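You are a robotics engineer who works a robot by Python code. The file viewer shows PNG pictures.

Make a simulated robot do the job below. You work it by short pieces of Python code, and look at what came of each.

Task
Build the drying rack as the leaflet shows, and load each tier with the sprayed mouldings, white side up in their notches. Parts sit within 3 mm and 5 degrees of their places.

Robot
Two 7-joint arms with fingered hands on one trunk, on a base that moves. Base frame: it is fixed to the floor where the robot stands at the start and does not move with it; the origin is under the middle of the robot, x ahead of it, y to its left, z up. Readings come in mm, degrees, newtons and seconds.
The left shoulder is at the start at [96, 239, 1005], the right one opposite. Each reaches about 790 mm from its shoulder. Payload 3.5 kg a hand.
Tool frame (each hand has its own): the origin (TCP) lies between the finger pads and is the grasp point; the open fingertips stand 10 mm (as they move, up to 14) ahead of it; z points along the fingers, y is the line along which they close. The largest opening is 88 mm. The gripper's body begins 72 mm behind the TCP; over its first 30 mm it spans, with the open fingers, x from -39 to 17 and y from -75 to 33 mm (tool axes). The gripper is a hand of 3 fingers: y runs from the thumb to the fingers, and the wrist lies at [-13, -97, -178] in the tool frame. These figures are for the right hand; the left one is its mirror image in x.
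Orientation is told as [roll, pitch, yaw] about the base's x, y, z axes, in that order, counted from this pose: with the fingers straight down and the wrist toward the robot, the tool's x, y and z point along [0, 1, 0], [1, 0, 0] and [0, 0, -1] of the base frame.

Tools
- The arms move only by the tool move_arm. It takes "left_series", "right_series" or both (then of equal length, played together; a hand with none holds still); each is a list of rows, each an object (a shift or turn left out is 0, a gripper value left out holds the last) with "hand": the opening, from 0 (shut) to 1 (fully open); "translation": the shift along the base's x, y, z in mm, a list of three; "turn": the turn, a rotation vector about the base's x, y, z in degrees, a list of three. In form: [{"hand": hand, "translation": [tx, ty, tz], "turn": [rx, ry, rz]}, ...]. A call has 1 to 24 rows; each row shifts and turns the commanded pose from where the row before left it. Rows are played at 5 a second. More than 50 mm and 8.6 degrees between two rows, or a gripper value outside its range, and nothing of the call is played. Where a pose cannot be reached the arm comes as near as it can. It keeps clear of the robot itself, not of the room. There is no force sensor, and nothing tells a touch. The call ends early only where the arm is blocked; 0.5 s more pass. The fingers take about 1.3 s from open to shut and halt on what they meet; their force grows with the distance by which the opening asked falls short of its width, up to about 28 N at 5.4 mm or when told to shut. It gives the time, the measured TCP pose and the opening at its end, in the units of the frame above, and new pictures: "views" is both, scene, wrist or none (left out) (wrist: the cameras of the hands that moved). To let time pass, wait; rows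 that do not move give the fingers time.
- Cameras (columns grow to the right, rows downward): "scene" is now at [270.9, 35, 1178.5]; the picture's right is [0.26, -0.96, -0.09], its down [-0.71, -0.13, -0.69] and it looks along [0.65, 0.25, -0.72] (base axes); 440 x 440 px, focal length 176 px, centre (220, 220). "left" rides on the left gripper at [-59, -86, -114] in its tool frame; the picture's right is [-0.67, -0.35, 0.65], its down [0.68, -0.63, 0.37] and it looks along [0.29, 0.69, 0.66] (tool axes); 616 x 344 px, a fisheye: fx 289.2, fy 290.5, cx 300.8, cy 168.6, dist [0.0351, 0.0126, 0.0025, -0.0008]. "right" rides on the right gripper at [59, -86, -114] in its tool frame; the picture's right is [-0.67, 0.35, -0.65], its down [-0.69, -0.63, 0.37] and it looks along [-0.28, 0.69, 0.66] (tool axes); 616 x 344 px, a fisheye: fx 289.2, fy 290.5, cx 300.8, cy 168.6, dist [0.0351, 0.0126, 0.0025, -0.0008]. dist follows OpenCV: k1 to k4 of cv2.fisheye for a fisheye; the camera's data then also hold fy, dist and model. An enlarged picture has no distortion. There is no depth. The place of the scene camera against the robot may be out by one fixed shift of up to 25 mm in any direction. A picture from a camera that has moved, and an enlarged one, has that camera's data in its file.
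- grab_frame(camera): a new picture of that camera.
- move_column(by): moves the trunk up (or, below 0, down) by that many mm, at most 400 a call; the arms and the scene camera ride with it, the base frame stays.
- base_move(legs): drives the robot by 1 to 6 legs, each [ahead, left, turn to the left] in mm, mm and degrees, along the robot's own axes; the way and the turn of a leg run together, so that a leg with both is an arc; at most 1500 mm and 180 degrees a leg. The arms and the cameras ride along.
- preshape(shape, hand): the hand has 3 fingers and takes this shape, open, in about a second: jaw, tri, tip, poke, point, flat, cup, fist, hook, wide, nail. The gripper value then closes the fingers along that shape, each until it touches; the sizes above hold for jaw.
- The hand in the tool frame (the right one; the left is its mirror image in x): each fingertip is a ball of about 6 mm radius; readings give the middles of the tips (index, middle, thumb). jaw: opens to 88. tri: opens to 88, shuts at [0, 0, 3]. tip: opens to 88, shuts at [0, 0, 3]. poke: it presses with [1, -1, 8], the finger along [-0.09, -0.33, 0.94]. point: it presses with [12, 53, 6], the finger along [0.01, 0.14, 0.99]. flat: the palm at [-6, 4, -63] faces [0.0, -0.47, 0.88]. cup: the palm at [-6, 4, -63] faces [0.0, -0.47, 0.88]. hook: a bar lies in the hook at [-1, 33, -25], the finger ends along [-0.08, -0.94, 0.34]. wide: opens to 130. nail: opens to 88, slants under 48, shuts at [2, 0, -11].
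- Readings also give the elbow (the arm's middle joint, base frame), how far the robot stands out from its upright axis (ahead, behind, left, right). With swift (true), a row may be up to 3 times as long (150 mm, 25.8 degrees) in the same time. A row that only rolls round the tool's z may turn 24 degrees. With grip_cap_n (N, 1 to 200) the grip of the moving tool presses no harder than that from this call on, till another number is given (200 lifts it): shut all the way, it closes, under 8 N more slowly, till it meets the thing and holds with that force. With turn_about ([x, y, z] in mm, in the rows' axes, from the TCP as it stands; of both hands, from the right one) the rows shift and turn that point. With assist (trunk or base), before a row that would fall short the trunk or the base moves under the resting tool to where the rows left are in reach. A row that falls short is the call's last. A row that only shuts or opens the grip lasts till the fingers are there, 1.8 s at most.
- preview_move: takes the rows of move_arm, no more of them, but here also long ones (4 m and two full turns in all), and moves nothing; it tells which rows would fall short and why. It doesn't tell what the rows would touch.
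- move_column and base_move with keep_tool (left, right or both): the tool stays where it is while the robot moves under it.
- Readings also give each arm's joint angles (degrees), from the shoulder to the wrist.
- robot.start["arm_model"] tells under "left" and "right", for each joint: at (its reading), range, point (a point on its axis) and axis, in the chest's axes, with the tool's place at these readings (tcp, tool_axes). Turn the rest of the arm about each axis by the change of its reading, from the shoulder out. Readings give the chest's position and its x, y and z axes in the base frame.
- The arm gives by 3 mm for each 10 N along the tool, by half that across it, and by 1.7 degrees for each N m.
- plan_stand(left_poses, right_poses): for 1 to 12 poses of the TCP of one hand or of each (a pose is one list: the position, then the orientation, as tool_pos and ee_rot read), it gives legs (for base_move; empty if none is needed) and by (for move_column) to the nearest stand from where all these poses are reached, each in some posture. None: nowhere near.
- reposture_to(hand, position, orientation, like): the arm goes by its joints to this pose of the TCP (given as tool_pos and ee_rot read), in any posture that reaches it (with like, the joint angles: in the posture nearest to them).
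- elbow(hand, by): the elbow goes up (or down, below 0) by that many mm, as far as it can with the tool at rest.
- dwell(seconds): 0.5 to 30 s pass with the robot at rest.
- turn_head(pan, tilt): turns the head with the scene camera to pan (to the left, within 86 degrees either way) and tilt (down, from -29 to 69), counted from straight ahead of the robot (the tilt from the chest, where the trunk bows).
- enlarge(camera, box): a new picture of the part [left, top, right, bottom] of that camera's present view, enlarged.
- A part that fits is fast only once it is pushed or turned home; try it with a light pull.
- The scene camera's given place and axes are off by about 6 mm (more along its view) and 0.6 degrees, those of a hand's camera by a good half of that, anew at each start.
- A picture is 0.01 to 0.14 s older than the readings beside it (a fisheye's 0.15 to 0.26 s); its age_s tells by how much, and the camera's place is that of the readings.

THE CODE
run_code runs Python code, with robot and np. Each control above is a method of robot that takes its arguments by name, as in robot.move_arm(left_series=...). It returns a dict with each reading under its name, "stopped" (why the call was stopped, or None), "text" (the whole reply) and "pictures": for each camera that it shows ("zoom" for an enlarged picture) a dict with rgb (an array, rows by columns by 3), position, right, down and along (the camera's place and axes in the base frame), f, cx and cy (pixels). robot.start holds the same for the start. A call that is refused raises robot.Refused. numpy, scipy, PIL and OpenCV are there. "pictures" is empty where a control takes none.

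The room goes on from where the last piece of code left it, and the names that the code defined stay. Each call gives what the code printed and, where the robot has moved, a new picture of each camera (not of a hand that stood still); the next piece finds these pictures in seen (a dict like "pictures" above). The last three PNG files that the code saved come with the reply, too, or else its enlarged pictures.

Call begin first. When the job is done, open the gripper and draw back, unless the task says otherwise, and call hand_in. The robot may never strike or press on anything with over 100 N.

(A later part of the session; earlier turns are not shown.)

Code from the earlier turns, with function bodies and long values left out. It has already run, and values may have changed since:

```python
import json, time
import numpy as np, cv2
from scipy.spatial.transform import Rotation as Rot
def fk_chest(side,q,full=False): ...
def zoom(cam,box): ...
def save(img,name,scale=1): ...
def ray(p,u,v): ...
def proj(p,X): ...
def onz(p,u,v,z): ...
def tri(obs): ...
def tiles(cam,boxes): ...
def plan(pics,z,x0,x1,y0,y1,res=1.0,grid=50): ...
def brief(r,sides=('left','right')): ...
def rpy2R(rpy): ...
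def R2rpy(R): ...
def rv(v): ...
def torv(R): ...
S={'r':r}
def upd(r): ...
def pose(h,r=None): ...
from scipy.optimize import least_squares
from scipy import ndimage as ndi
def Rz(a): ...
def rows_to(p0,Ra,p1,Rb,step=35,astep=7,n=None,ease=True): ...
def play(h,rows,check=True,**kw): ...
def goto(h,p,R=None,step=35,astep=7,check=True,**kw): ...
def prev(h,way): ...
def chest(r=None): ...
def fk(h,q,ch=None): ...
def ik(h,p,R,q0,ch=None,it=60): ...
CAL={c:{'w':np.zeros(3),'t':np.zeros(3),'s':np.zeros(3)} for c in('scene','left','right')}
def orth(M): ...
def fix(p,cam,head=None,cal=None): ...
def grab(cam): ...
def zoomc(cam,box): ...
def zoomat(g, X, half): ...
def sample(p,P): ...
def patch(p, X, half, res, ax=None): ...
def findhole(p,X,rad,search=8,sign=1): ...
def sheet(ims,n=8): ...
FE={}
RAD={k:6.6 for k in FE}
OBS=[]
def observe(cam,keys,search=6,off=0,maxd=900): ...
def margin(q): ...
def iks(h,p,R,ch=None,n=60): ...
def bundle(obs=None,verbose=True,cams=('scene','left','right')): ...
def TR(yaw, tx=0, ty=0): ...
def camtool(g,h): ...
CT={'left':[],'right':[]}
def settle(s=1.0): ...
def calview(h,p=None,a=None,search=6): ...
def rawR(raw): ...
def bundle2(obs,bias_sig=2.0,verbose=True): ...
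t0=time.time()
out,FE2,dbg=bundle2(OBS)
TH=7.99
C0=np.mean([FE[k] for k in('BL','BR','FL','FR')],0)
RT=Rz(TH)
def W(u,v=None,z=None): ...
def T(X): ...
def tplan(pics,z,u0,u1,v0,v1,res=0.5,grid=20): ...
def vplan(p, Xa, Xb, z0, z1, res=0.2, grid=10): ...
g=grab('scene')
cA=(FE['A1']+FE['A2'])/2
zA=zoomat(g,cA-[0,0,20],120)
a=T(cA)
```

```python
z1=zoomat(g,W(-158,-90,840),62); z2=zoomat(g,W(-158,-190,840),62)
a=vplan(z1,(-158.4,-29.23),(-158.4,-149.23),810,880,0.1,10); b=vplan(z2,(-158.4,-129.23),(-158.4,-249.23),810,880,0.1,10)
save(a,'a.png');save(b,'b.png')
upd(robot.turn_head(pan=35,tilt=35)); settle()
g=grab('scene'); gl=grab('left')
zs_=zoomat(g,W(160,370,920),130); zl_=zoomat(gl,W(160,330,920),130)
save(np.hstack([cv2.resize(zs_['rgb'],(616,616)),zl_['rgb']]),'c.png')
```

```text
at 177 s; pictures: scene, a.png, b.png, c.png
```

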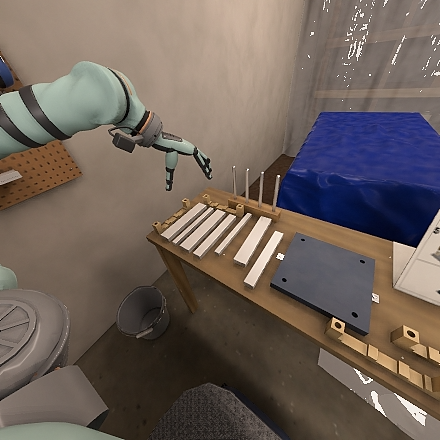

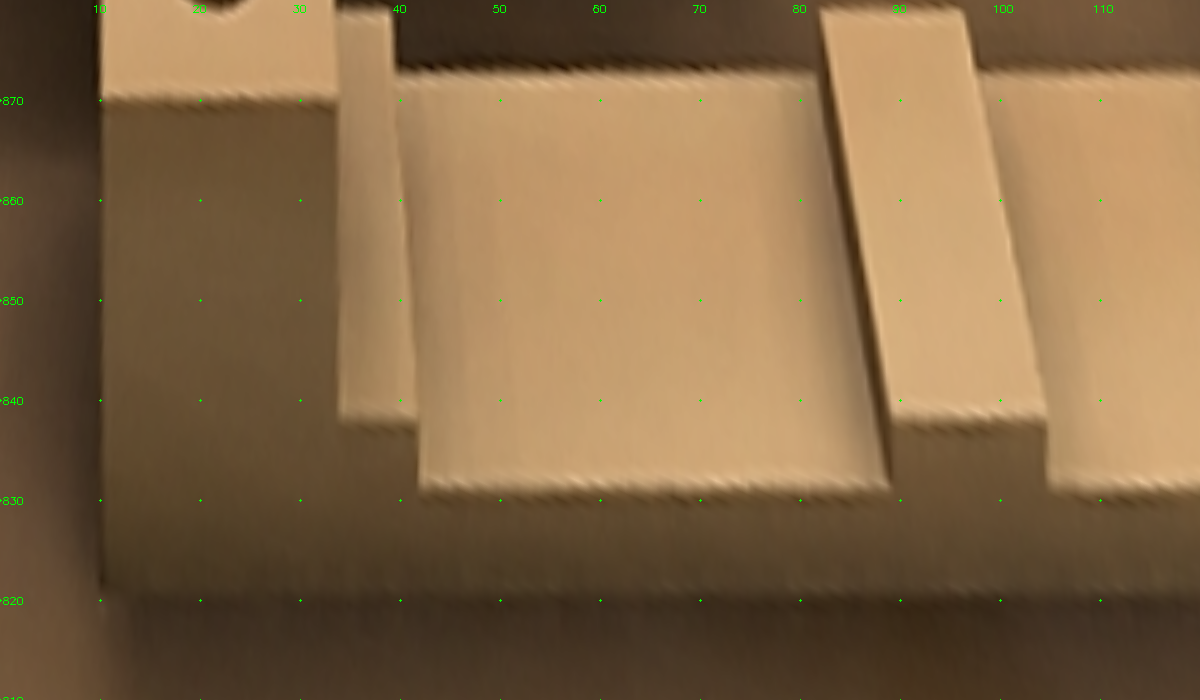

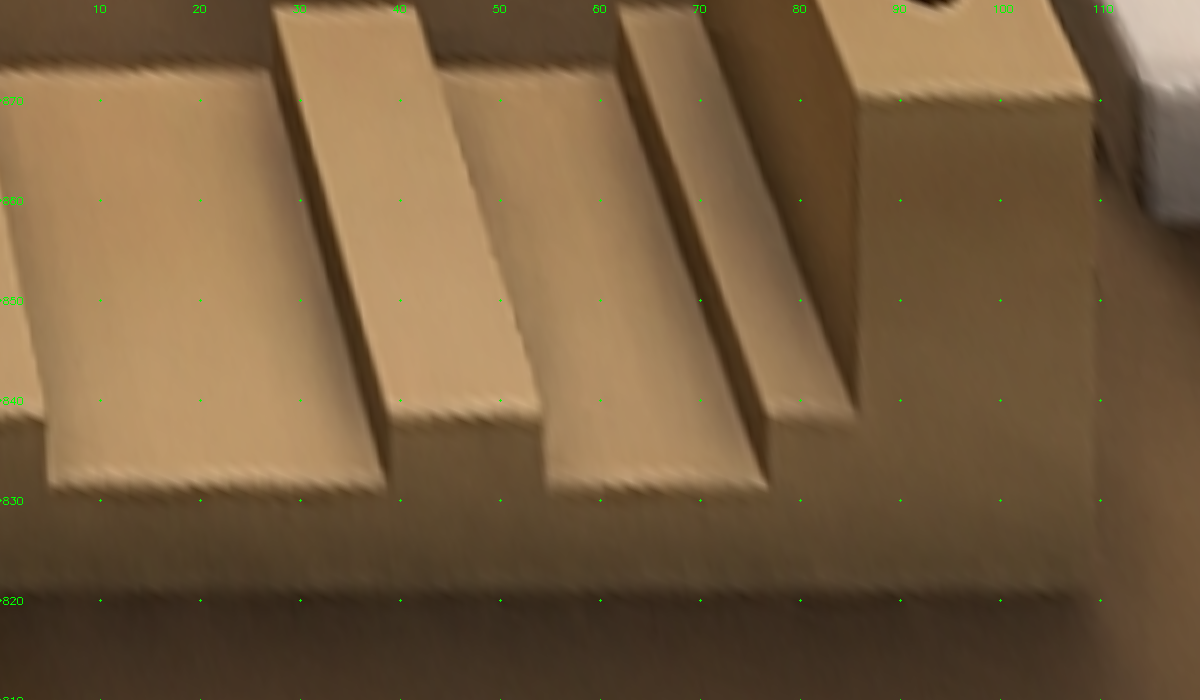

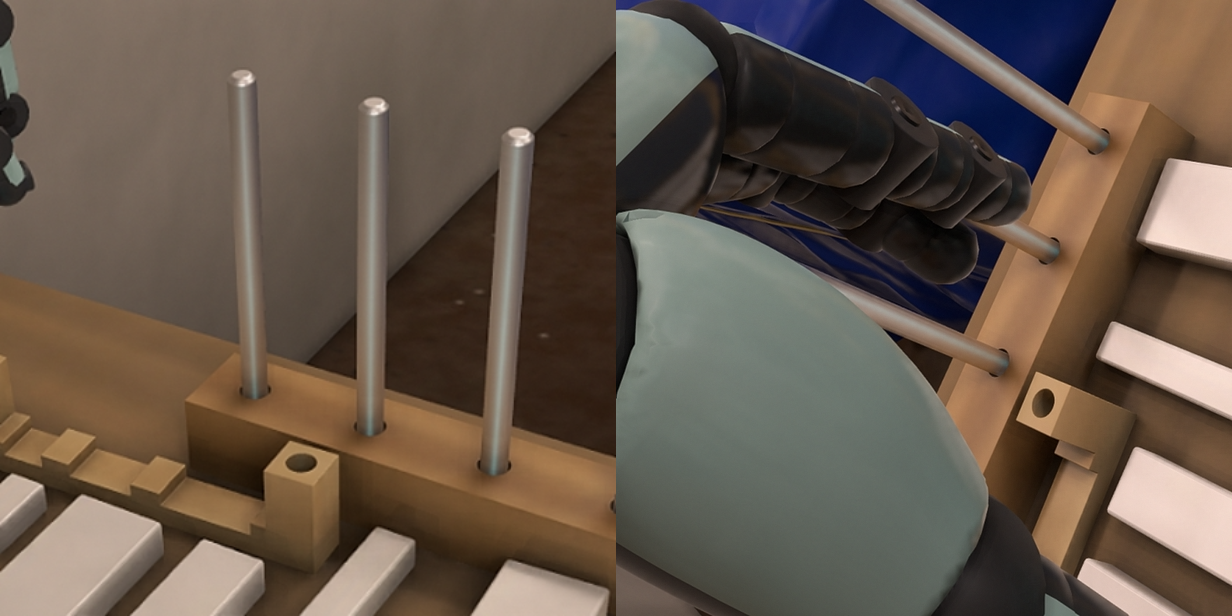

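```python
def tgoto(h,p,a,**kw): return goto(h,W(p),TR(*a),**kw)
print(T(pose('left')[0]),T(pose('right')[0]))
tgoto('left',[-90,470,1100],(-25,10,0)); settle()
VC={}
def resect(cam,keys=None,search=4,show=False):
    # refine this view's pose on the known holes
    VC.pop(cam,None)
    n0=len(OBS); ims,n=observe(cam,keys or FE,search=search); ob=OBS[n0:]; del OBS[n0:]
    if not ob: print('resect: no marks'); return None
    g=fix0(ob[0]['raw'],cam); Rc=rawR(g); P=g['position']
    X=np.array([FE[o['k']] for o in ob]); D=np.array([o['d'] for o in ob])
    def err(x):
        d=D@(Rc@rv(x[3:])).T; v=X-P-x[:3]; L=(v*d).sum(1); return v-d*L[:,None],L
    def res(x):
        e,L=err(x); return np.r_[(e/(0.04+0.0002*L)[:,None]).ravel(),x[:3]/0.6,x[3:]/0.06]
    f=least_squares(res,np.zeros(6),loss='soft_l1',f_scale=2.5)
    VC[cam]=(ob[0]['raw']['position'].copy(),f.x)
    en=np.linalg.norm(err(f.x)[0],axis=1)
    print('resect',cam,f.x.round(2),{o['k']:round(float(a),2) for o,a in zip(ob,en)})
    return ims
def fix0(p,cam,head=None):
    c=CAL[cam]
    if head is None: head=S['r']['robot x, y, heading'][2]
    Rc=rawR(p); q=dict(p); R=Rc@rv(c['w'])
    q['position']=np.array(p['position'])+Rc@c['t']+Rz(head)@c['s']
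    q['right'],q['down'],q['along']=R.T
    q['raw']={k:p[k] for k in('position','right','down','along')}; q['cam']=cam; q['head']=head
    return q
def fix(p,cam,head=None):
    q=fix0(p,cam,head)
    if cam in VC and np.linalg.norm(VC[cam][0]-p['position'])<0.25:
        x=VC[cam][1]; R=rawR(q)@rv(x[3:]); q['position']=q['position']+x[:3]; q['right'],q['down'],q['along']=R.T
    return q
resect('left'); resect('scene')
g=grab('scene'); gl=grab('left')
zs_=zoomat(g,W(160,330,920),140); zl_=zoomat(gl,W(160,330,920),170)
save(cv2.resize(zs_['rgb'],(880,880)),'a.png'); save(zl_['rgb'],'b.png',1.5)
```

```text
[-130.198  337.671 1119.5  ] [-183.161 -333.18  1120.6  ]
resect left [-0.14  0.62  0.15 -0.04 -0.02  0.03] {'FL': 0.01, 'F1': 0.06, 'F2': 0.05}
resect scene [-0.04  0.06  0.01  0.01 -0.01  0.01] {'BL': 0.04, 'BR': 0.01, 'FL': 0.04, 'FR': 0.03, 'A1': 0.03, 'B1': 0.02, 'E1': 0.05, 'E2': 0.06, 'F2': 0.02}
at 180 s; pictures: scene, left, a.png, b.png
```

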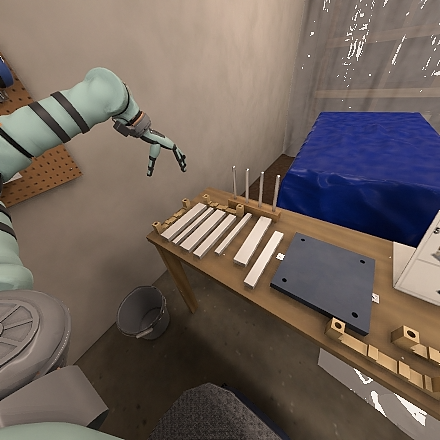

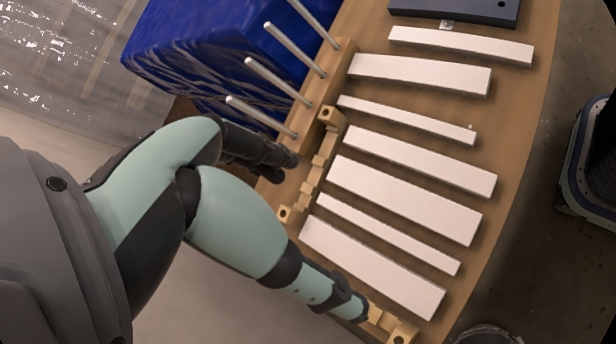

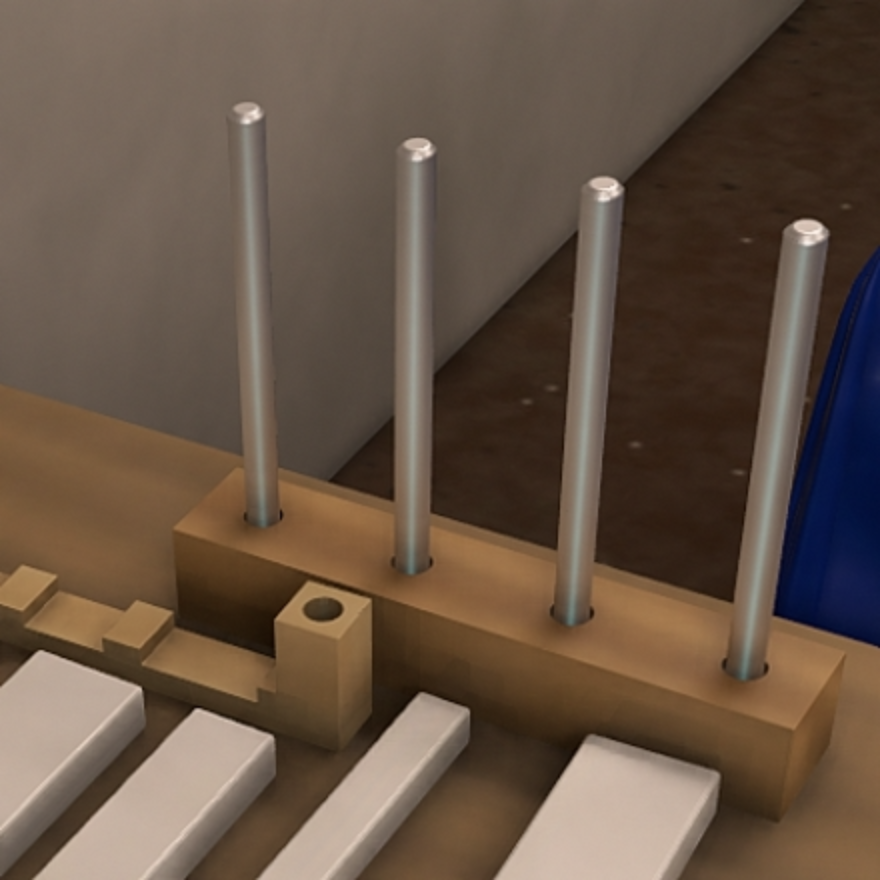

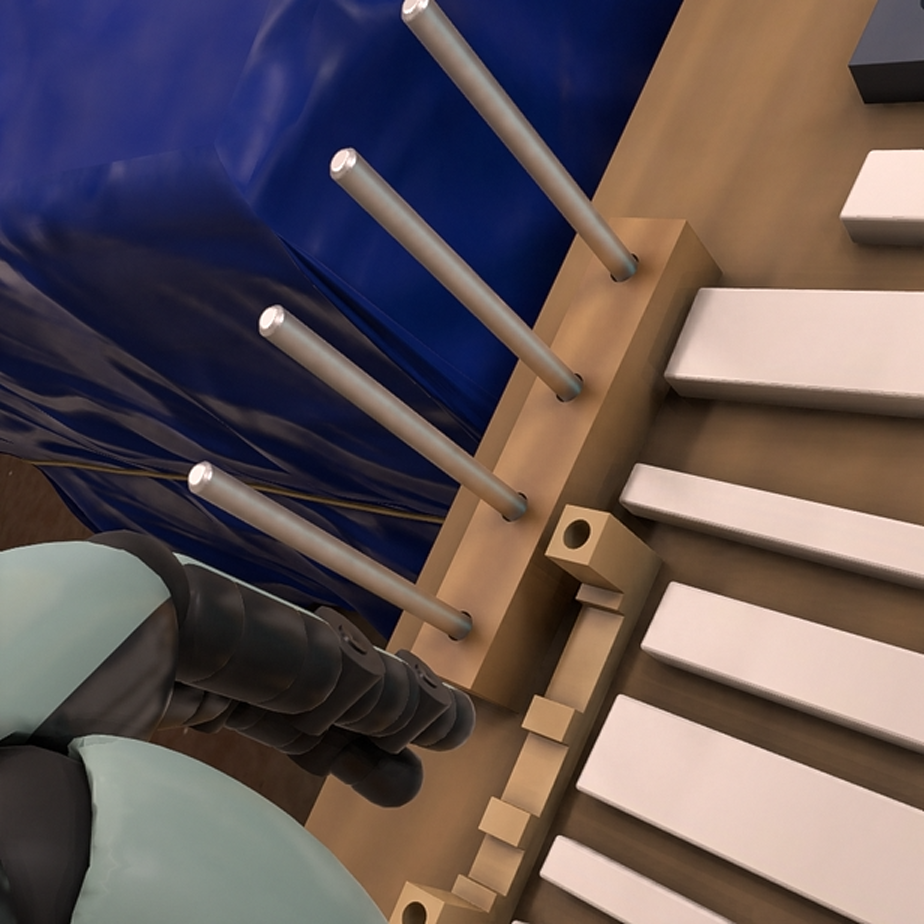

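```python
def tri2(a,b): return tri([(zs_,a[0]/2,a[1]/2),(zl_,b[0]/1.5,b[1]/1.5)])
tops=[((246,108),(198,476)),((417,145),(270,319)),((603,184),(342,162)),((807,227),(414,7))]
feet=[((264,517),(460,626)),((411,564),(515,507)),((572,614),(569,387)),((745,668),(624,267))]
RODS=[]
for a,b in zip(tops,feet):
    t,e1=tri2(*a); f,e2=tri2(*b); print(T(t),e1,T(f),e2); RODS.append((T(t),T(f)))
for a in (((590,735),(698,288)),((421,692),(634,463)),((469,709),(620,498)),((196,709),(673,581))): 
    t,e1=tri2(*a); print(T(t),e1)
pl=[zoomat(gl,W(u,v,838),110) for u in(60,-110) for v in(180,310,440,530)]
ps=[zoomat(g,W(u,v,838),110) for u in(60,-110) for v in(180,310,440,530)]
save(tplan(pl[::-1],838,-190,170,100,630,0.45,20),'a.png'); save(tplan(ps,838,-190,170,100,630,0.45,20),'b.png')
```

```text
[ 170.015  404.92  1014.303] [0.48, 0.48] [170.143 404.712 859.14 ] [0.04, 0.04]
[ 169.948  344.805 1014.109] [0.4, 0.4] [169.447 344.792 859.53 ] [0.21, 0.21]
[ 169.915  284.936 1014.09 ] [0.5, 0.5] [170.037 284.647 859.432] [0.37, 0.37]
[ 170.753  225.275 1013.362] [0.73, 0.73] [169.986 224.647 859.6  ] [0.4, 0.4]
[104.01  245.577 878.326] [5.38, 5.38]
[118.681 312.162 854.416] [2.33, 2.33]
[153.508 314.435 815.418] [2.1, 2.1]
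[ 62.226 361.229 870.664] [3.83, 3.83]
at 180 s; pictures: a.png, b.png
```

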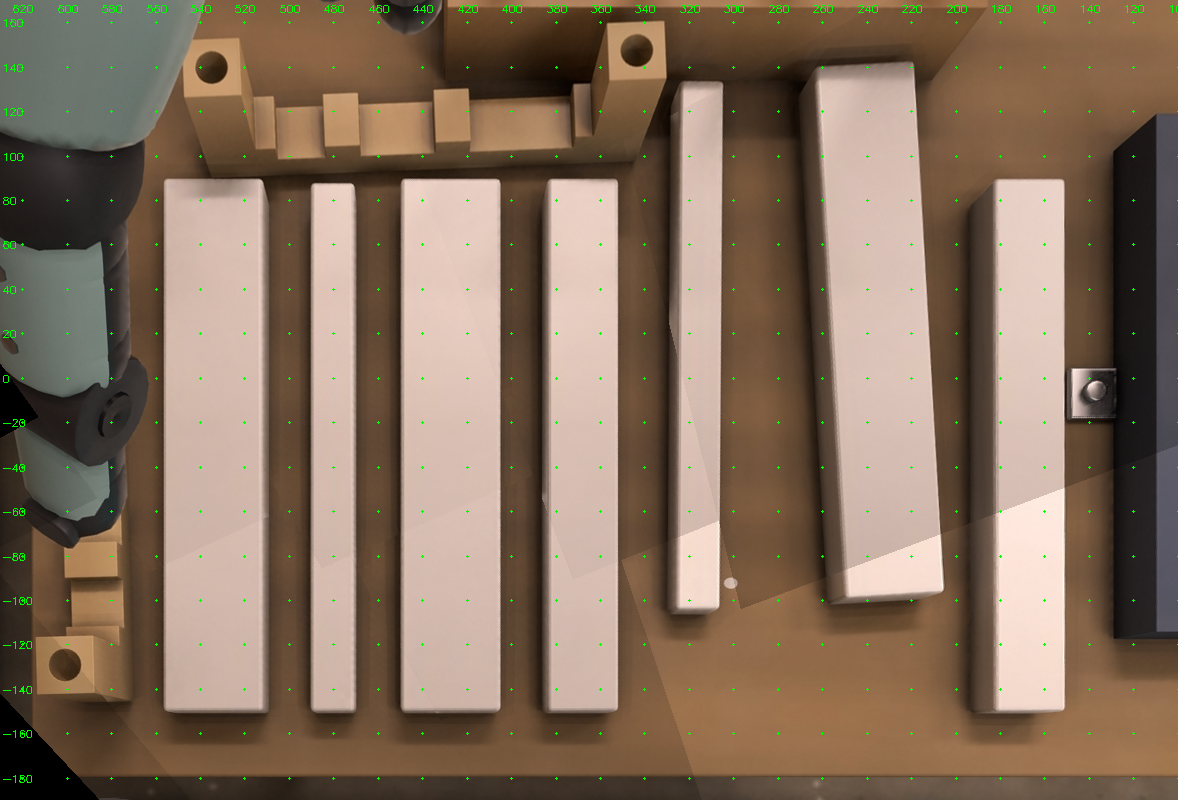

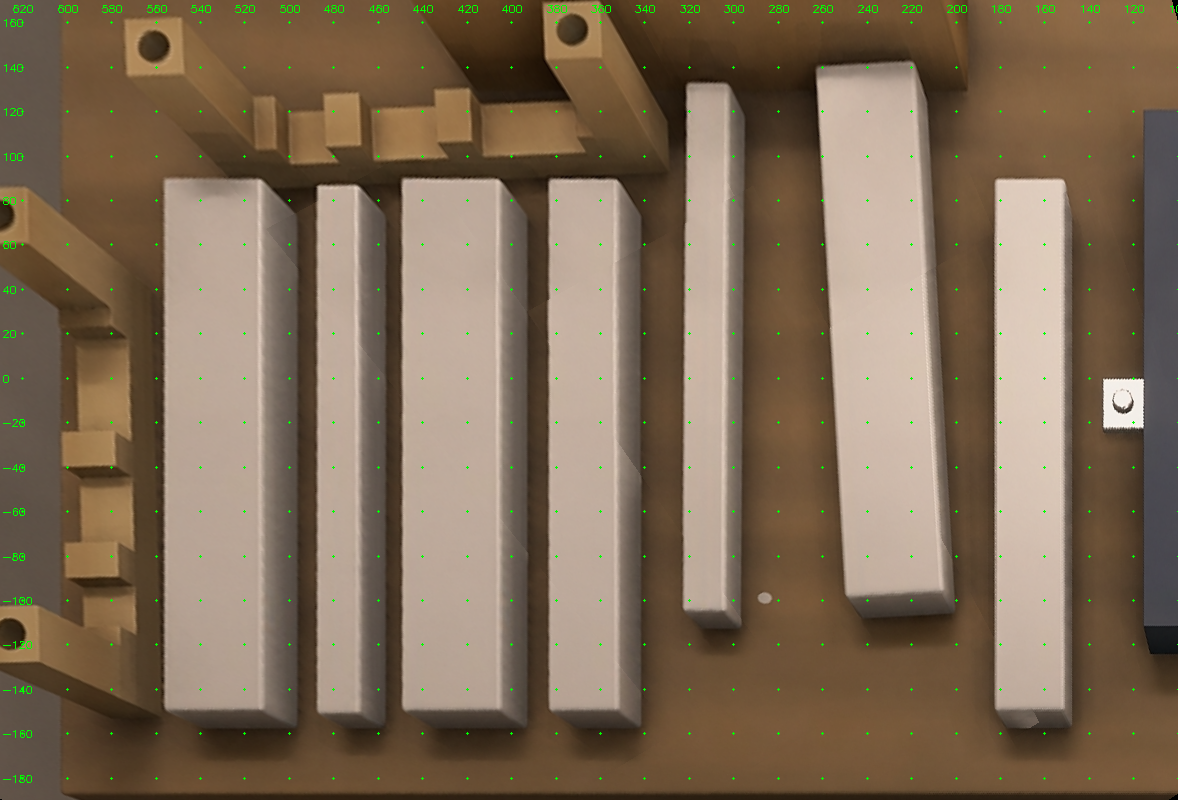

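```python
tgoto('left',[-130,250,1130],(-90,0,0)); 
upd(robot.turn_head(pan=45,tilt=25)); 
ims=[]
def grip(h,val,n=1,**kw):
    return upd(robot.move_arm(**{h+'_series':[{'hand':float(val)}]*n},**kw))
PROF={}
for val in (0.62,0.45,0.28,0.14):
    r=grip('left',val); r=settle(0.6); print(val,r['left_gripper_width'],r['left_fingertips'])
    g=grab('scene'); p,R=pose('left'); z=zoomat(g,p+R@[0,-10,-45],100)
    ys=np.arange(-90,70,0.35); zz=np.arange(-130,20,0.35); Y,Z=np.meshgrid(ys,zz)
    im=np.clip(sample(z,p+Y[...,None]*R[:,1]+Z[...,None]*R[:,2])*1.3,0,255).astype(np.uint8)
    for y in range(-90,70,10):
        for zq in range(-130,20,10): cv2.circle(im,(int((y+90)/0.35),int((zq+130)/0.35)),2 if (y==0 or zq==0) else 1,(255,0,0) if (y==0 or zq==0) else (0,255,0),-1)
    ims.append(im)
print(R.T@(g['position']-p))
save(sheet(ims,2),'a.png',1.2)
```

```text
0.62 56.1 [[-5.7, 33.3, 4.0], [9.0, 33.8, 3.3], [0.5, -34.1, 3.0]]
0.45 38.9 [[-5.6, 24.5, 3.2], [9.2, 25.1, 2.9], [-0.2, -26.7, 2.4]]
0.28 24.2 [[-4.4, 17.6, 2.3], [8.7, 19.3, 4.0], [0.0, -18.6, 2.6]]
0.14 13.9 [[-4.7, 12.0, 3.0], [9.2, 11.8, 3.0], [0.0, -13.0, 1.8]]
[-255.513  177.7   -213.864]
at 191 s; pictures: scene, left, a.png
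```

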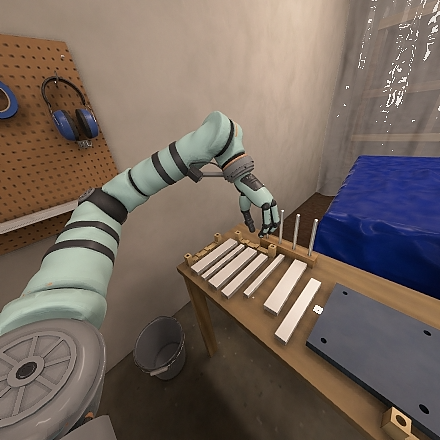

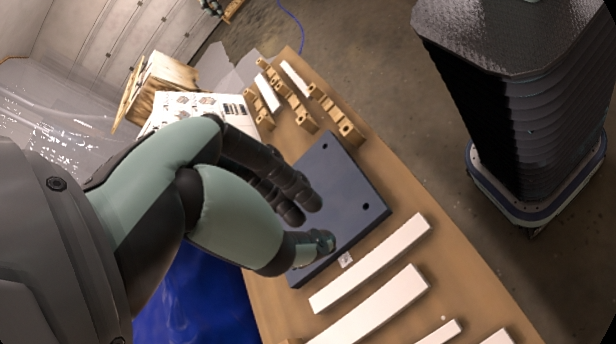

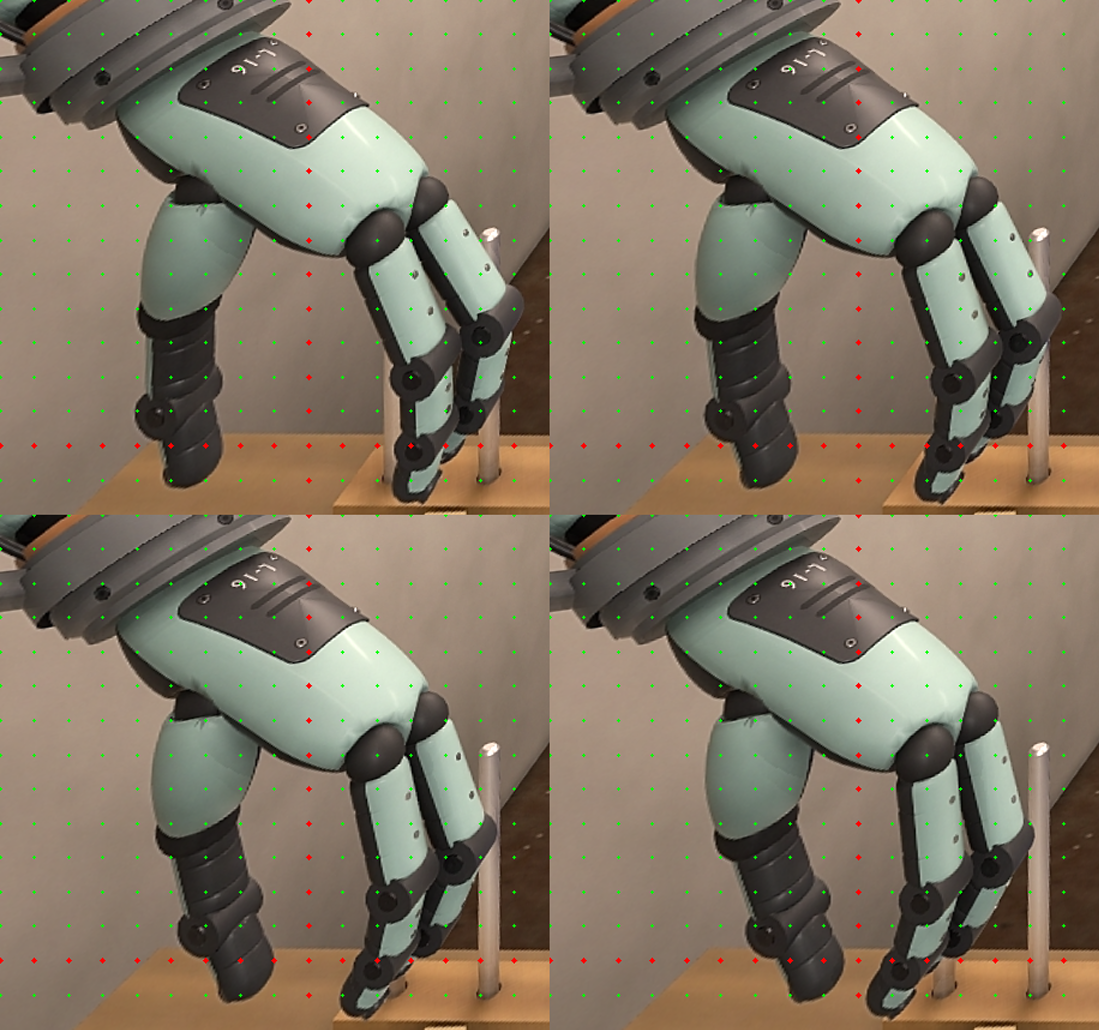

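```python
print(T(g['position']))
tgoto('left',[-90,30,1200],(-90,0,0)); 
upd(robot.turn_head(pan=0,tilt=10)); 
ims=[]
for val in (0.14,0.28,0.40,0.55):
    r=grip('left',val); r=settle(0.6); print(val,r['left_gripper_width'],r['left_fingertips'])
    g=grab('scene'); p,R=pose('left'); z=zoomat(g,p+R@[0,-10,-45],90)
    ys=np.arange(-70,60,0.25); zz=np.arange(-100,20,0.25); Y,Z=np.meshgrid(ys,zz)
    im=np.clip(sample(z,p+Y[...,None]*R[:,1]+Z[...,None]*R[:,2])*1.3,0,255).astype(np.uint8)
    for y in range(-70,60,10):
        for zq in range(-100,20,10): cv2.circle(im,(int((y+70)/0.25),int((zq+100)/0.25)),2 if (y==0 or zq==0) else 1,(255,0,0) if (y==0 or zq==0) else (0,255,0),-1)
    ims.append(im)
print(R.T@(g['position']-p))
save(sheet(ims,2),'a.png',1.1)
```

```text
[-384.994   71.27  1346.129]
0.14 13.9 [[-4.7, 12.0, 3.0], [9.2, 11.8, 3.0], [0.0, -13.0, 1.8]]
0.28 25.1 [[-5.0, 17.5, 2.9], [8.9, 18.2, 3.5], [-0.7, -18.3, 2.2]]
0.4 36.0 [[-5.3, 24.1, 3.1], [8.3, 22.8, 3.0], [0.3, -23.4, 1.5]]
0.55 47.4 [[-5.3, 30.4, 3.2], [8.5, 29.2, 2.6], [0.0, -31.0, 1.6]]
[-252.307   47.311 -168.513]
at 200 s; pictures: scene, left, a.png
```

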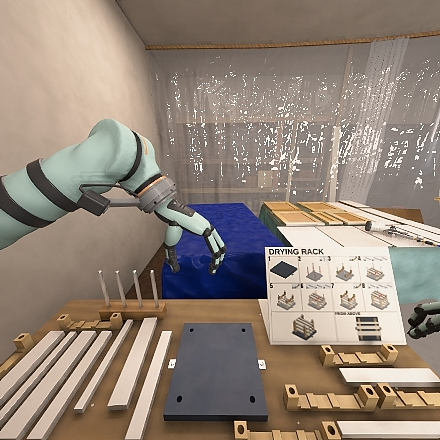

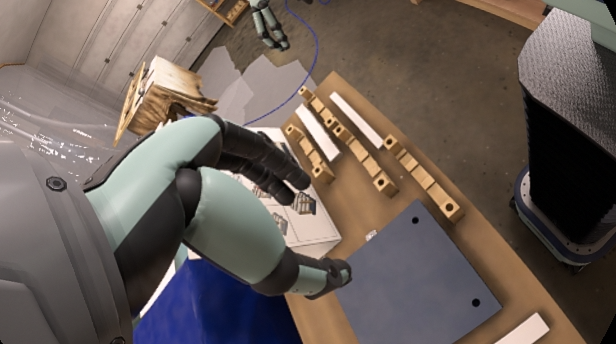

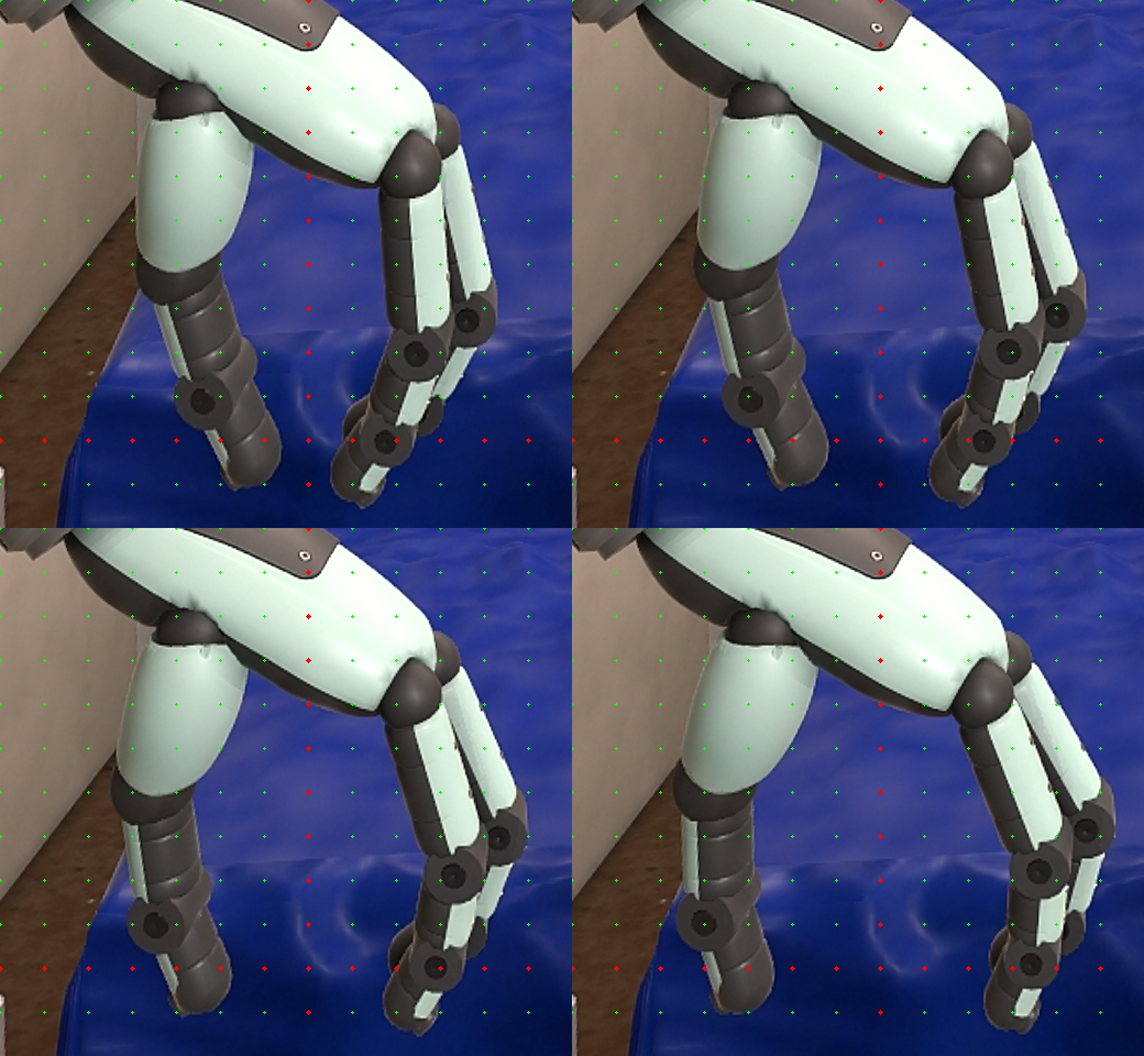

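```python
gA=grab('scene'); zA=zoomc('scene',[250,225,410,385])
tgoto('left',[-130,230,1130],(-40,0,0))
tgoto('right',[-230,-300,1120],(40,0,0))
upd(robot.turn_head(pan=0,tilt=42))
r=upd(robot.base_move(legs=[[85,70,-0.2]])); brief(r); settle()
print(T([*S['r']['robot x, y, heading'][:2],0]))
resect('scene',search=8); resect('left',search=8); resect('right',search=8)
zB=zoomc('scene',[270,120,440,290])
save(np.hstack([zA['rgb'],zB['rgb']]),'a.png',1.5)
```

```text
t=207.1 stopped=None base=[198.5, 160.2, 8.2] chest=[216.5, 165.4, 1141.5]
 left pos=[592.5, 444.1, 1127.5] rot=[-0.2, -0.2, -32.3] w=47.4 q=[88.5, 95.1, -51.9, 123.7, 128.3, -76.6, 36.5] elbow=[301.2, 691.1, 1237.8]
 right pos=[564.5, -94.2, 1119.9] rot=[-0.3, -0.2, 47.6] w=87.8 q=[2.7, 87.4, 46.3, 132.0, 142.8, -101.3, 39.6] elbow=[355.1, -363.4, 1142.2]
[-472.002   72.306    0.   ]
resect scene [-0.3  -0.22  0.21 -0.   -0.    0.01] {'BL': 0.07, 'BR': 0.12, 'FL': 0.05, 'FR': 0.04, 'A1': 0.01, 'A2': 0.04, 'B1': 0.1, 'B2': 0.02, 'C1': 0.03, 'D1': 0.02, 'D2': 0.03, 'E1': 0.04, 'E2': 0.11, 'F1': 0.09, 'F2': 0.16}
resect left [ 0.37 -0.44 -0.7   0.01 -0.04 -0.02] {'BL': 0.13, 'BR': 0.09, 'FL': 0.03, 'FR': 0.11, 'A1': 0.1}
resect right [-0.44  0.35 -0.41  0.03  0.01 -0.  ] {'BL': 0.07, 'BR': 0.09, 'FL': 0.07, 'FR': 0.08, 'A1': 0.04, 'A2': 0.09, 'B1': 0.03}
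at 208 s; pictures: scene, right, left, a.png
```

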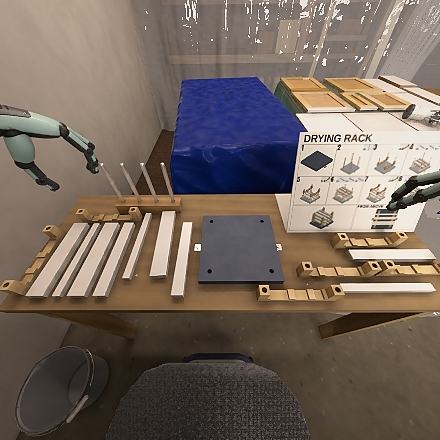

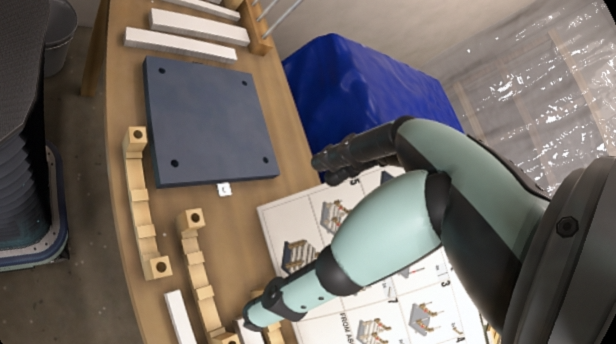

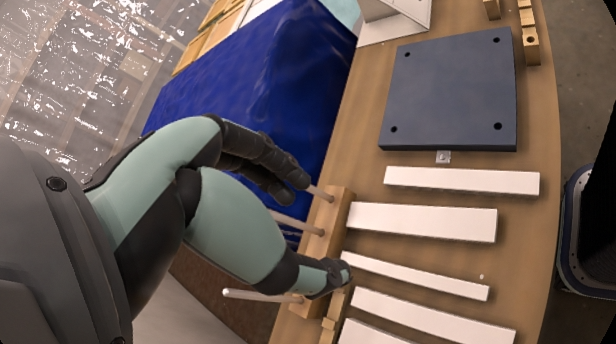

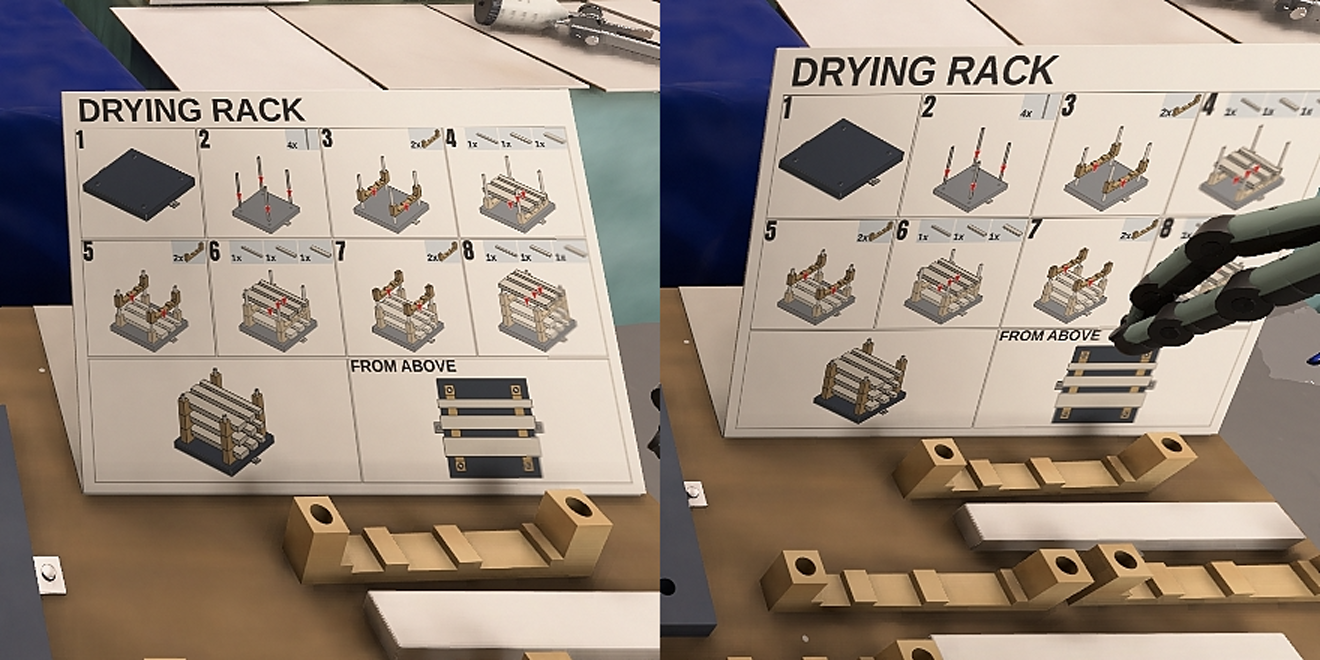

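```python
for a,b in (((61,91),(777,48)),((83,491),(725,434)),((644,492),(1218,432))):
    X,e=tri([(zA,a[0]/1.5,a[1]/1.5),(zB,(b[0]-660)/1.5,b[1]/1.5)]); print(T(X),e)
def simpath(h,way,q0=None,ch=None,verbose=True):
    q=np.array(q0 if q0 is not None else S['r'][h+'_joint angles'],float); p0,Ra=fk(h,q,ch)[:2]
    for p,a in way:
        p=W(p);R=TR(*a); w=torv(R@Ra.T); worst=0
        for s in np.linspace(0,1,9)[1:]:
            q,e=ik(h,p0+(p-p0)*s,rv(w*s)@Ra,q,ch); worst=max(worst,e)
        p0,Ra=p,R; pts=fk(h,q,ch)[2]
        if verbose: print(T(p).round(),a,q.round(),'err %.1f'%worst,'m %d'%margin(q),'elbow',T(pts[3]).round(),'wrist',T(pts[5]).round())
    return q
way=[([170,225,1060],(-20,)),([170,225,990],(-20,)),([170,225,1060],(-20,)),([88,-85,1060],(-30,)),([88,-85,990],(-30,)),([170,405,990],(-10,)),([-88,-85,990],(-40,)),([-88,85,990],(-30,))]
simpath('left',way)
for i in range(1,len(way)+1): print(prev('left',[(W(p),TR(*a)) for p,a in way[:i]]).split('\n')[0])
```

```text
[ 204.359 -164.357 1085.227] [0.3, 0.3]
[  52.534 -163.559  830.72 ] [0.56, 0.56]
[  52.407 -579.21   830.656] [0.31, 0.31]
[ 170.  225. 1060.] (-20,) [ 93.  54. -65.  80. 100. -78.  50.] err 0.0 m 64 elbow [-133.  453. 1190.] wrist [  83.  270. 1238.]
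[170. 225. 990.] (-20,) [ 86.  53. -66.  82.  91. -70.  51.] err 0.0 m 61 elbow [-133.  458. 1155.] wrist [  83.  270. 1168.]
[ 170.  225. 1060.] (-20,) [ 93.  54. -65.  80. 100. -78.  50.] err 0.0 m 64 elbow [-133.  453. 1190.] wrist [  83.  270. 1238.]
[  88.  -85. 1060.] (-30,) [109.  15. -71.  64.  95. -81.  69.] err 0.0 m 37 elbow [-105.  236. 1207.] wrist [  11.  -26. 1238.]
[ 88. -85. 990.] (-30,) [103.  14. -74.  66.  86. -75.  71.] err 0.0 m 36 elbow [-100.  240. 1169.] wrist [  11.  -26. 1168.]
[170. 405. 990.] (-10,) [ 81.  71. -67.  79. 100. -63.  36.] err 0.0 m 64 elbow [-193.  532. 1169.] wrist [  77.  434. 1168.]
[-88. -85. 990.] (-40,) [105.  20. -77. 106.  85. -86. 100.] err 0.0 m 37 elbow [ -97.  268. 1191.] wrist [-154.  -13. 1168.]
[-88.  85. 990.] (-30,) [ 99.  50. -78. 134.  84. -89. 108.] err 0.0 m 9 elbow [-122.  426. 1204.] wrist [-165.  144. 1168.]
every row is in reach
every row is in reach
every row is in reach
every row is in reach
every row is in reach
every row is in reach
every row is in reach
every row is in reach
at 208 s; pictures: scene
```

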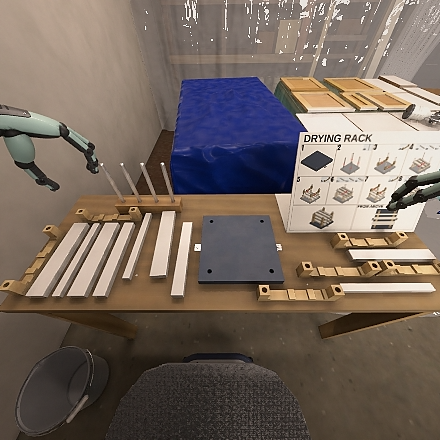

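```python
def est(h,marks=True,keys=None,quiet=False):
    # best estimate of the true tool pose
    VC.pop(h,None)
    if marks: resect(h,keys)
    g=grab(h); Rt=rawR(g)@CAL[h]['TR'].T; pt=g['position']-Rt@CAL[h]['Tp']
    p,R=pose(h); p=p+Rz(g['head'])@CAL[h]['s']
    w=0.85 if h in VC else 0.5
    if not quiet: print('est',h,'cam',T(pt).round(2),'read',T(p).round(2),'drot',torv(Rt@R.T).round(2))
    return w*pt+(1-w)*p, rv(torv(Rt@R.T)*w)@R
EST={}
def mark(h,**kw): EST[h]=est(h,**kw); return EST[h]
def mv(h,p=None,R=None,d=None,step=30,astep=6,n=None,ease=True,check=True,wait=0,**kw):
    # move on from the tracked pose EST[h]; p and d in table axes
    p0,Ra=EST[h]; p1=W(p) if p is not None else p0+RT@np.array(d if d is not None else (0,0,0),float)
    Rb=Ra if R is None else (TR(*R) if isinstance(R,tuple) else R)
    try: r=play(h,rows_to(p0,Ra,p1,Rb,step,astep,n,ease),check,**kw)
    except RuntimeError:
        EST[h]=pose(h); raise
    EST[h]=(p1,Rb)
    if wait: r=settle(wait)
    return r
def dev(h):
    p,R=pose(h); return (RT.T@(p+Rz(S['r']['robot x, y, heading'][2])@CAL[h]['s']-EST[h][0])).round(1),(RT.T@torv(R@EST[h][1].T)).round(2)
mark('left')
grip('left',0.4)
Rg=TR(-20); ROD=[np.array([170,v,1014.]) for v in(224.8,284.8,344.8,404.8)]
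def Tt(R,x): return RT.T@R@np.array(x,float)
pg=ROD[0]-Tt(Rg,[1.5,0,-22]); print(pg)
mv('left',[pg[0],pg[1],1100],Rg); mv('left',[pg[0],pg[1],1040],wait=1); print(dev('left'))
e=est('left'); print(RT.T@(e[0]-EST['left'][0]))
upd(robot.turn_head(pan=18,tilt=35)); settle(0.6); resect('scene')
g=grab('scene'); save(zoomat(g,W(170,225,1020),70)['rgb'],'a.png',2)
```

```text
resect left [ 0.36 -0.44 -0.7   0.01 -0.04 -0.02] {'BL': 0.13, 'BR': 0.09, 'FL': 0.03, 'FR': 0.11, 'A1': 0.1}
est left cam [ -42.79  298.09 1129.08] read [ -41.95  298.21 1128.14] drot [ 0.11 -0.13 -0.17]
[169.487 223.39  992.   ]
(array([ 0.8, -0.3, -0.9]), array([ 0.06, -0.13,  0.11]))
resect left [-0.3   1.58  0.14 -0.03 -0.01  0.01] {'BL': 0.07, 'BR': 0.06}
est left cam [ 169.85  222.52 1039.46] read [ 170.26  223.08 1039.14] drot [-0.    0.01 -0.03]
[ 0.425 -0.789 -0.586]
resect scene [-0.04 -0.07  0.07 -0.01 -0.01  0.01] {'BL': 0.04, 'BR': 0.02, 'FL': 0.02, 'FR': 0.01, 'A1': 0.09, 'A2': 0.02, 'B1': 0.01, 'D1': 0.04, 'E1': 0.05, 'E2': 0.06, 'F1': 0.18, 'F2': 0.07}
at 215 s; pictures: scene, left, a.png
```

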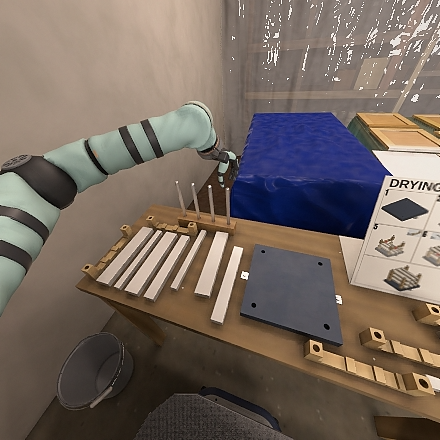

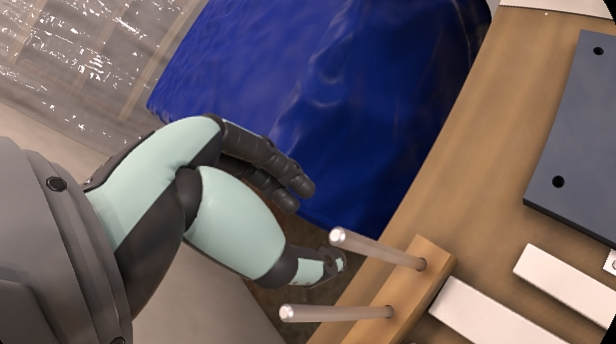

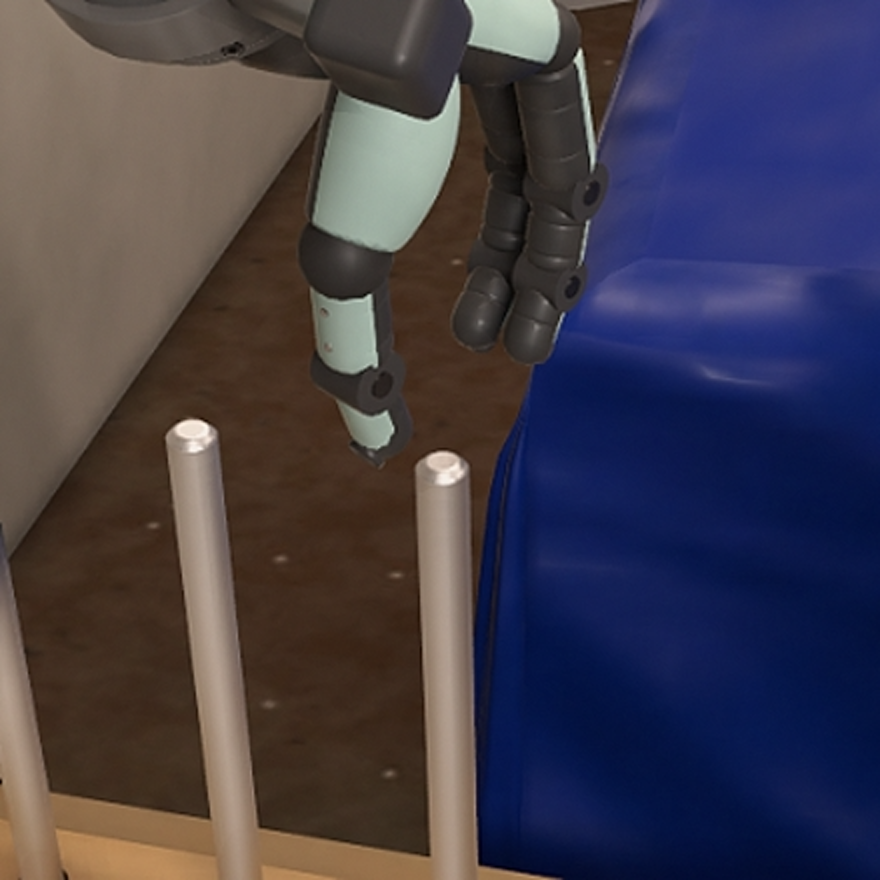

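```python
def rodview(g,A,B,search=6,r=6.0):
    # A,B: guessed world points on the axis; returns planes (n, point) at both ends
    A=np.array(A,float);B=np.array(B,float);L=np.linalg.norm(B-A);d=(B-A)/L; M=(A+B)/2
    v=M-g['position']; n=np.cross(d,v); n/=np.linalg.norm(n)
    sinA=np.linalg.norm(np.cross(d,v))/np.linalg.norm(v)
    z=zoomat(g,M,0.62*L*sinA+14)
    if z is None: return None
    ss=np.arange(0,L,0.5); ts=np.arange(-(r+search+2),r+search+2.001,0.05)
    im=sample(z,A+ss[:,None,None]*d+ts[None,:,None]*n)
    px=np.linalg.norm(v)/z['f']
    lg=np.log(im+15)
    G=np.linalg.norm(ndi.gaussian_filter(lg,(3,max(2,0.7*px/0.05),0),order=(0,1,0)),axis=2)
    G=np.minimum(G,np.percentile(G,96))+0.1*G
    k=int(round(r/0.05)); Sc=np.sqrt(G[:,2*k:]*G[:,:-2*k])+0.3*(G[:,2*k:]+G[:,:-2*k]); tc=ts[k:-k]
    best=(-1,0,0); idx=np.arange(len(ss)); cand=np.arange(0,len(tc),4)
    f=ss/L
    for a in cand:
        J=np.round(a+(cand[:,None]-a)*f[None,:]).astype(int); sc=Sc[idx[None,:],J].mean(1); j=sc.argmax()
        if sc[j]>best[0]: best=(sc[j],tc[a],tc[cand[j]])
    ta,tb=best[1:]
    G=np.linalg.norm(ndi.gaussian_filter(im,(3,max(2,0.7*px/0.05),0),order=(0,1,0)),axis=2)
    pts=[]
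    for i in range(2,len(ss)-2,4):
        for sg in(-1,1):
            c=ta+(tb-ta)*f[i]+sg*r; m=np.where(np.abs(ts-c)<0.6)[0]; j=m[G[i,m].argmax()]
            if j not in(m[0],m[-1]): pts.append((f[i],sg,ts[j]))
    pts=np.array(pts)
    o=least_squares(lambda x:np.r_[(x[0]+(x[1]-x[0])*pts[:,0]+pts[:,1]*x[2]-pts[:,2]),2*(x[2]-r)],[ta,tb,r],loss='cauchy',f_scale=0.12)
    ta,tb,rr=o.x
    vis=np.clip(im*1.3,0,255).astype(np.uint8); vis=cv2.resize(vis,(140,420),interpolation=cv2.INTER_AREA)
    X=lambda t:int((t-ts[0])/(ts[-1]-ts[0])*140*16)
    for sg in(-1,1):
        for a in np.linspace(0,1,15): cv2.circle(vis,(X(ta+(tb-ta)*a+sg*rr),int(a*420*16)),20,(0,255,0),-1,cv2.LINE_AA,4)
    cv2.putText(vis,g['cam'],(2,12),0,0.45,(255,255,0),1)
    pa=A+ta*n;pb=B+tb*n; nn=np.cross(pb-pa,pa-g['position']); nn/=np.linalg.norm(nn)
    return {'n':nn,'pa':pa,'pb':pb,'r':rr,'rms':float(np.median(np.abs(o.fun))),'vis':vis,'npts':len(pts),'cam':g['cam']}
def rodfit(ms,z0,z1,guess):
    # axis points at heights z0,z1 (table frame) from the views' planes
    out=[]
    for z,gs in zip((z0,z1),guess):
        A=[];b=[]
        for m in ms:
            n=RT.T@m['n']; p=T(m['pa']); A.append(n[:2]); b.append(n@p-n[2]*z)
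        A=np.array(A+[[0.01,0],[0,0.01]]);b=np.array(b+[0.01*gs[0],0.01*gs[1]])
        x=np.linalg.lstsq(A,b,rcond=None)[0]; out.append((np.r_[x,z],(A@x-b)[:len(ms)]))
    return out
gl=grab('left'); ms=[]
for gg in (g,gl):
    m=rodview(gg,W(170,224.8,1005),W(170,224.8,870)); print(m['cam'],m['r'],m['rms'],m['npts'],RT.T@m['n']); ms.append(m)
print(rodfit(ms,1014,860,[(170,225)]*2))
save(np.hstack([m['vis'] for m in ms]),'a.png',1.5)
EST['left']=e
mv('left',pg,Rg,step=15,wait=0.6); print(dev('left'))
g=grab('scene'); save(zoomat(g,W(170,225,1000),60)['rgb'],'b.png',1.5)
```

```text
scene 6.05230793541282 0.04257390108992354 130 [ 0.292 -0.957 -0.001]
left 6.017033036287479 0.03404406849492769 133 [ 0.269 -0.963 -0.001]
[(array([ 168.287,  224.152, 1014.   ]), array([ 0.008, -0.008])), (array([166.784, 223.882, 860.   ]), array([ 0.015, -0.015]))]
(array([ 0.5,  0.4, -0.6]), array([ 0.06, -0.13,  0.11]))
at 217 s; pictures: scene, left, a.png, b.png
```

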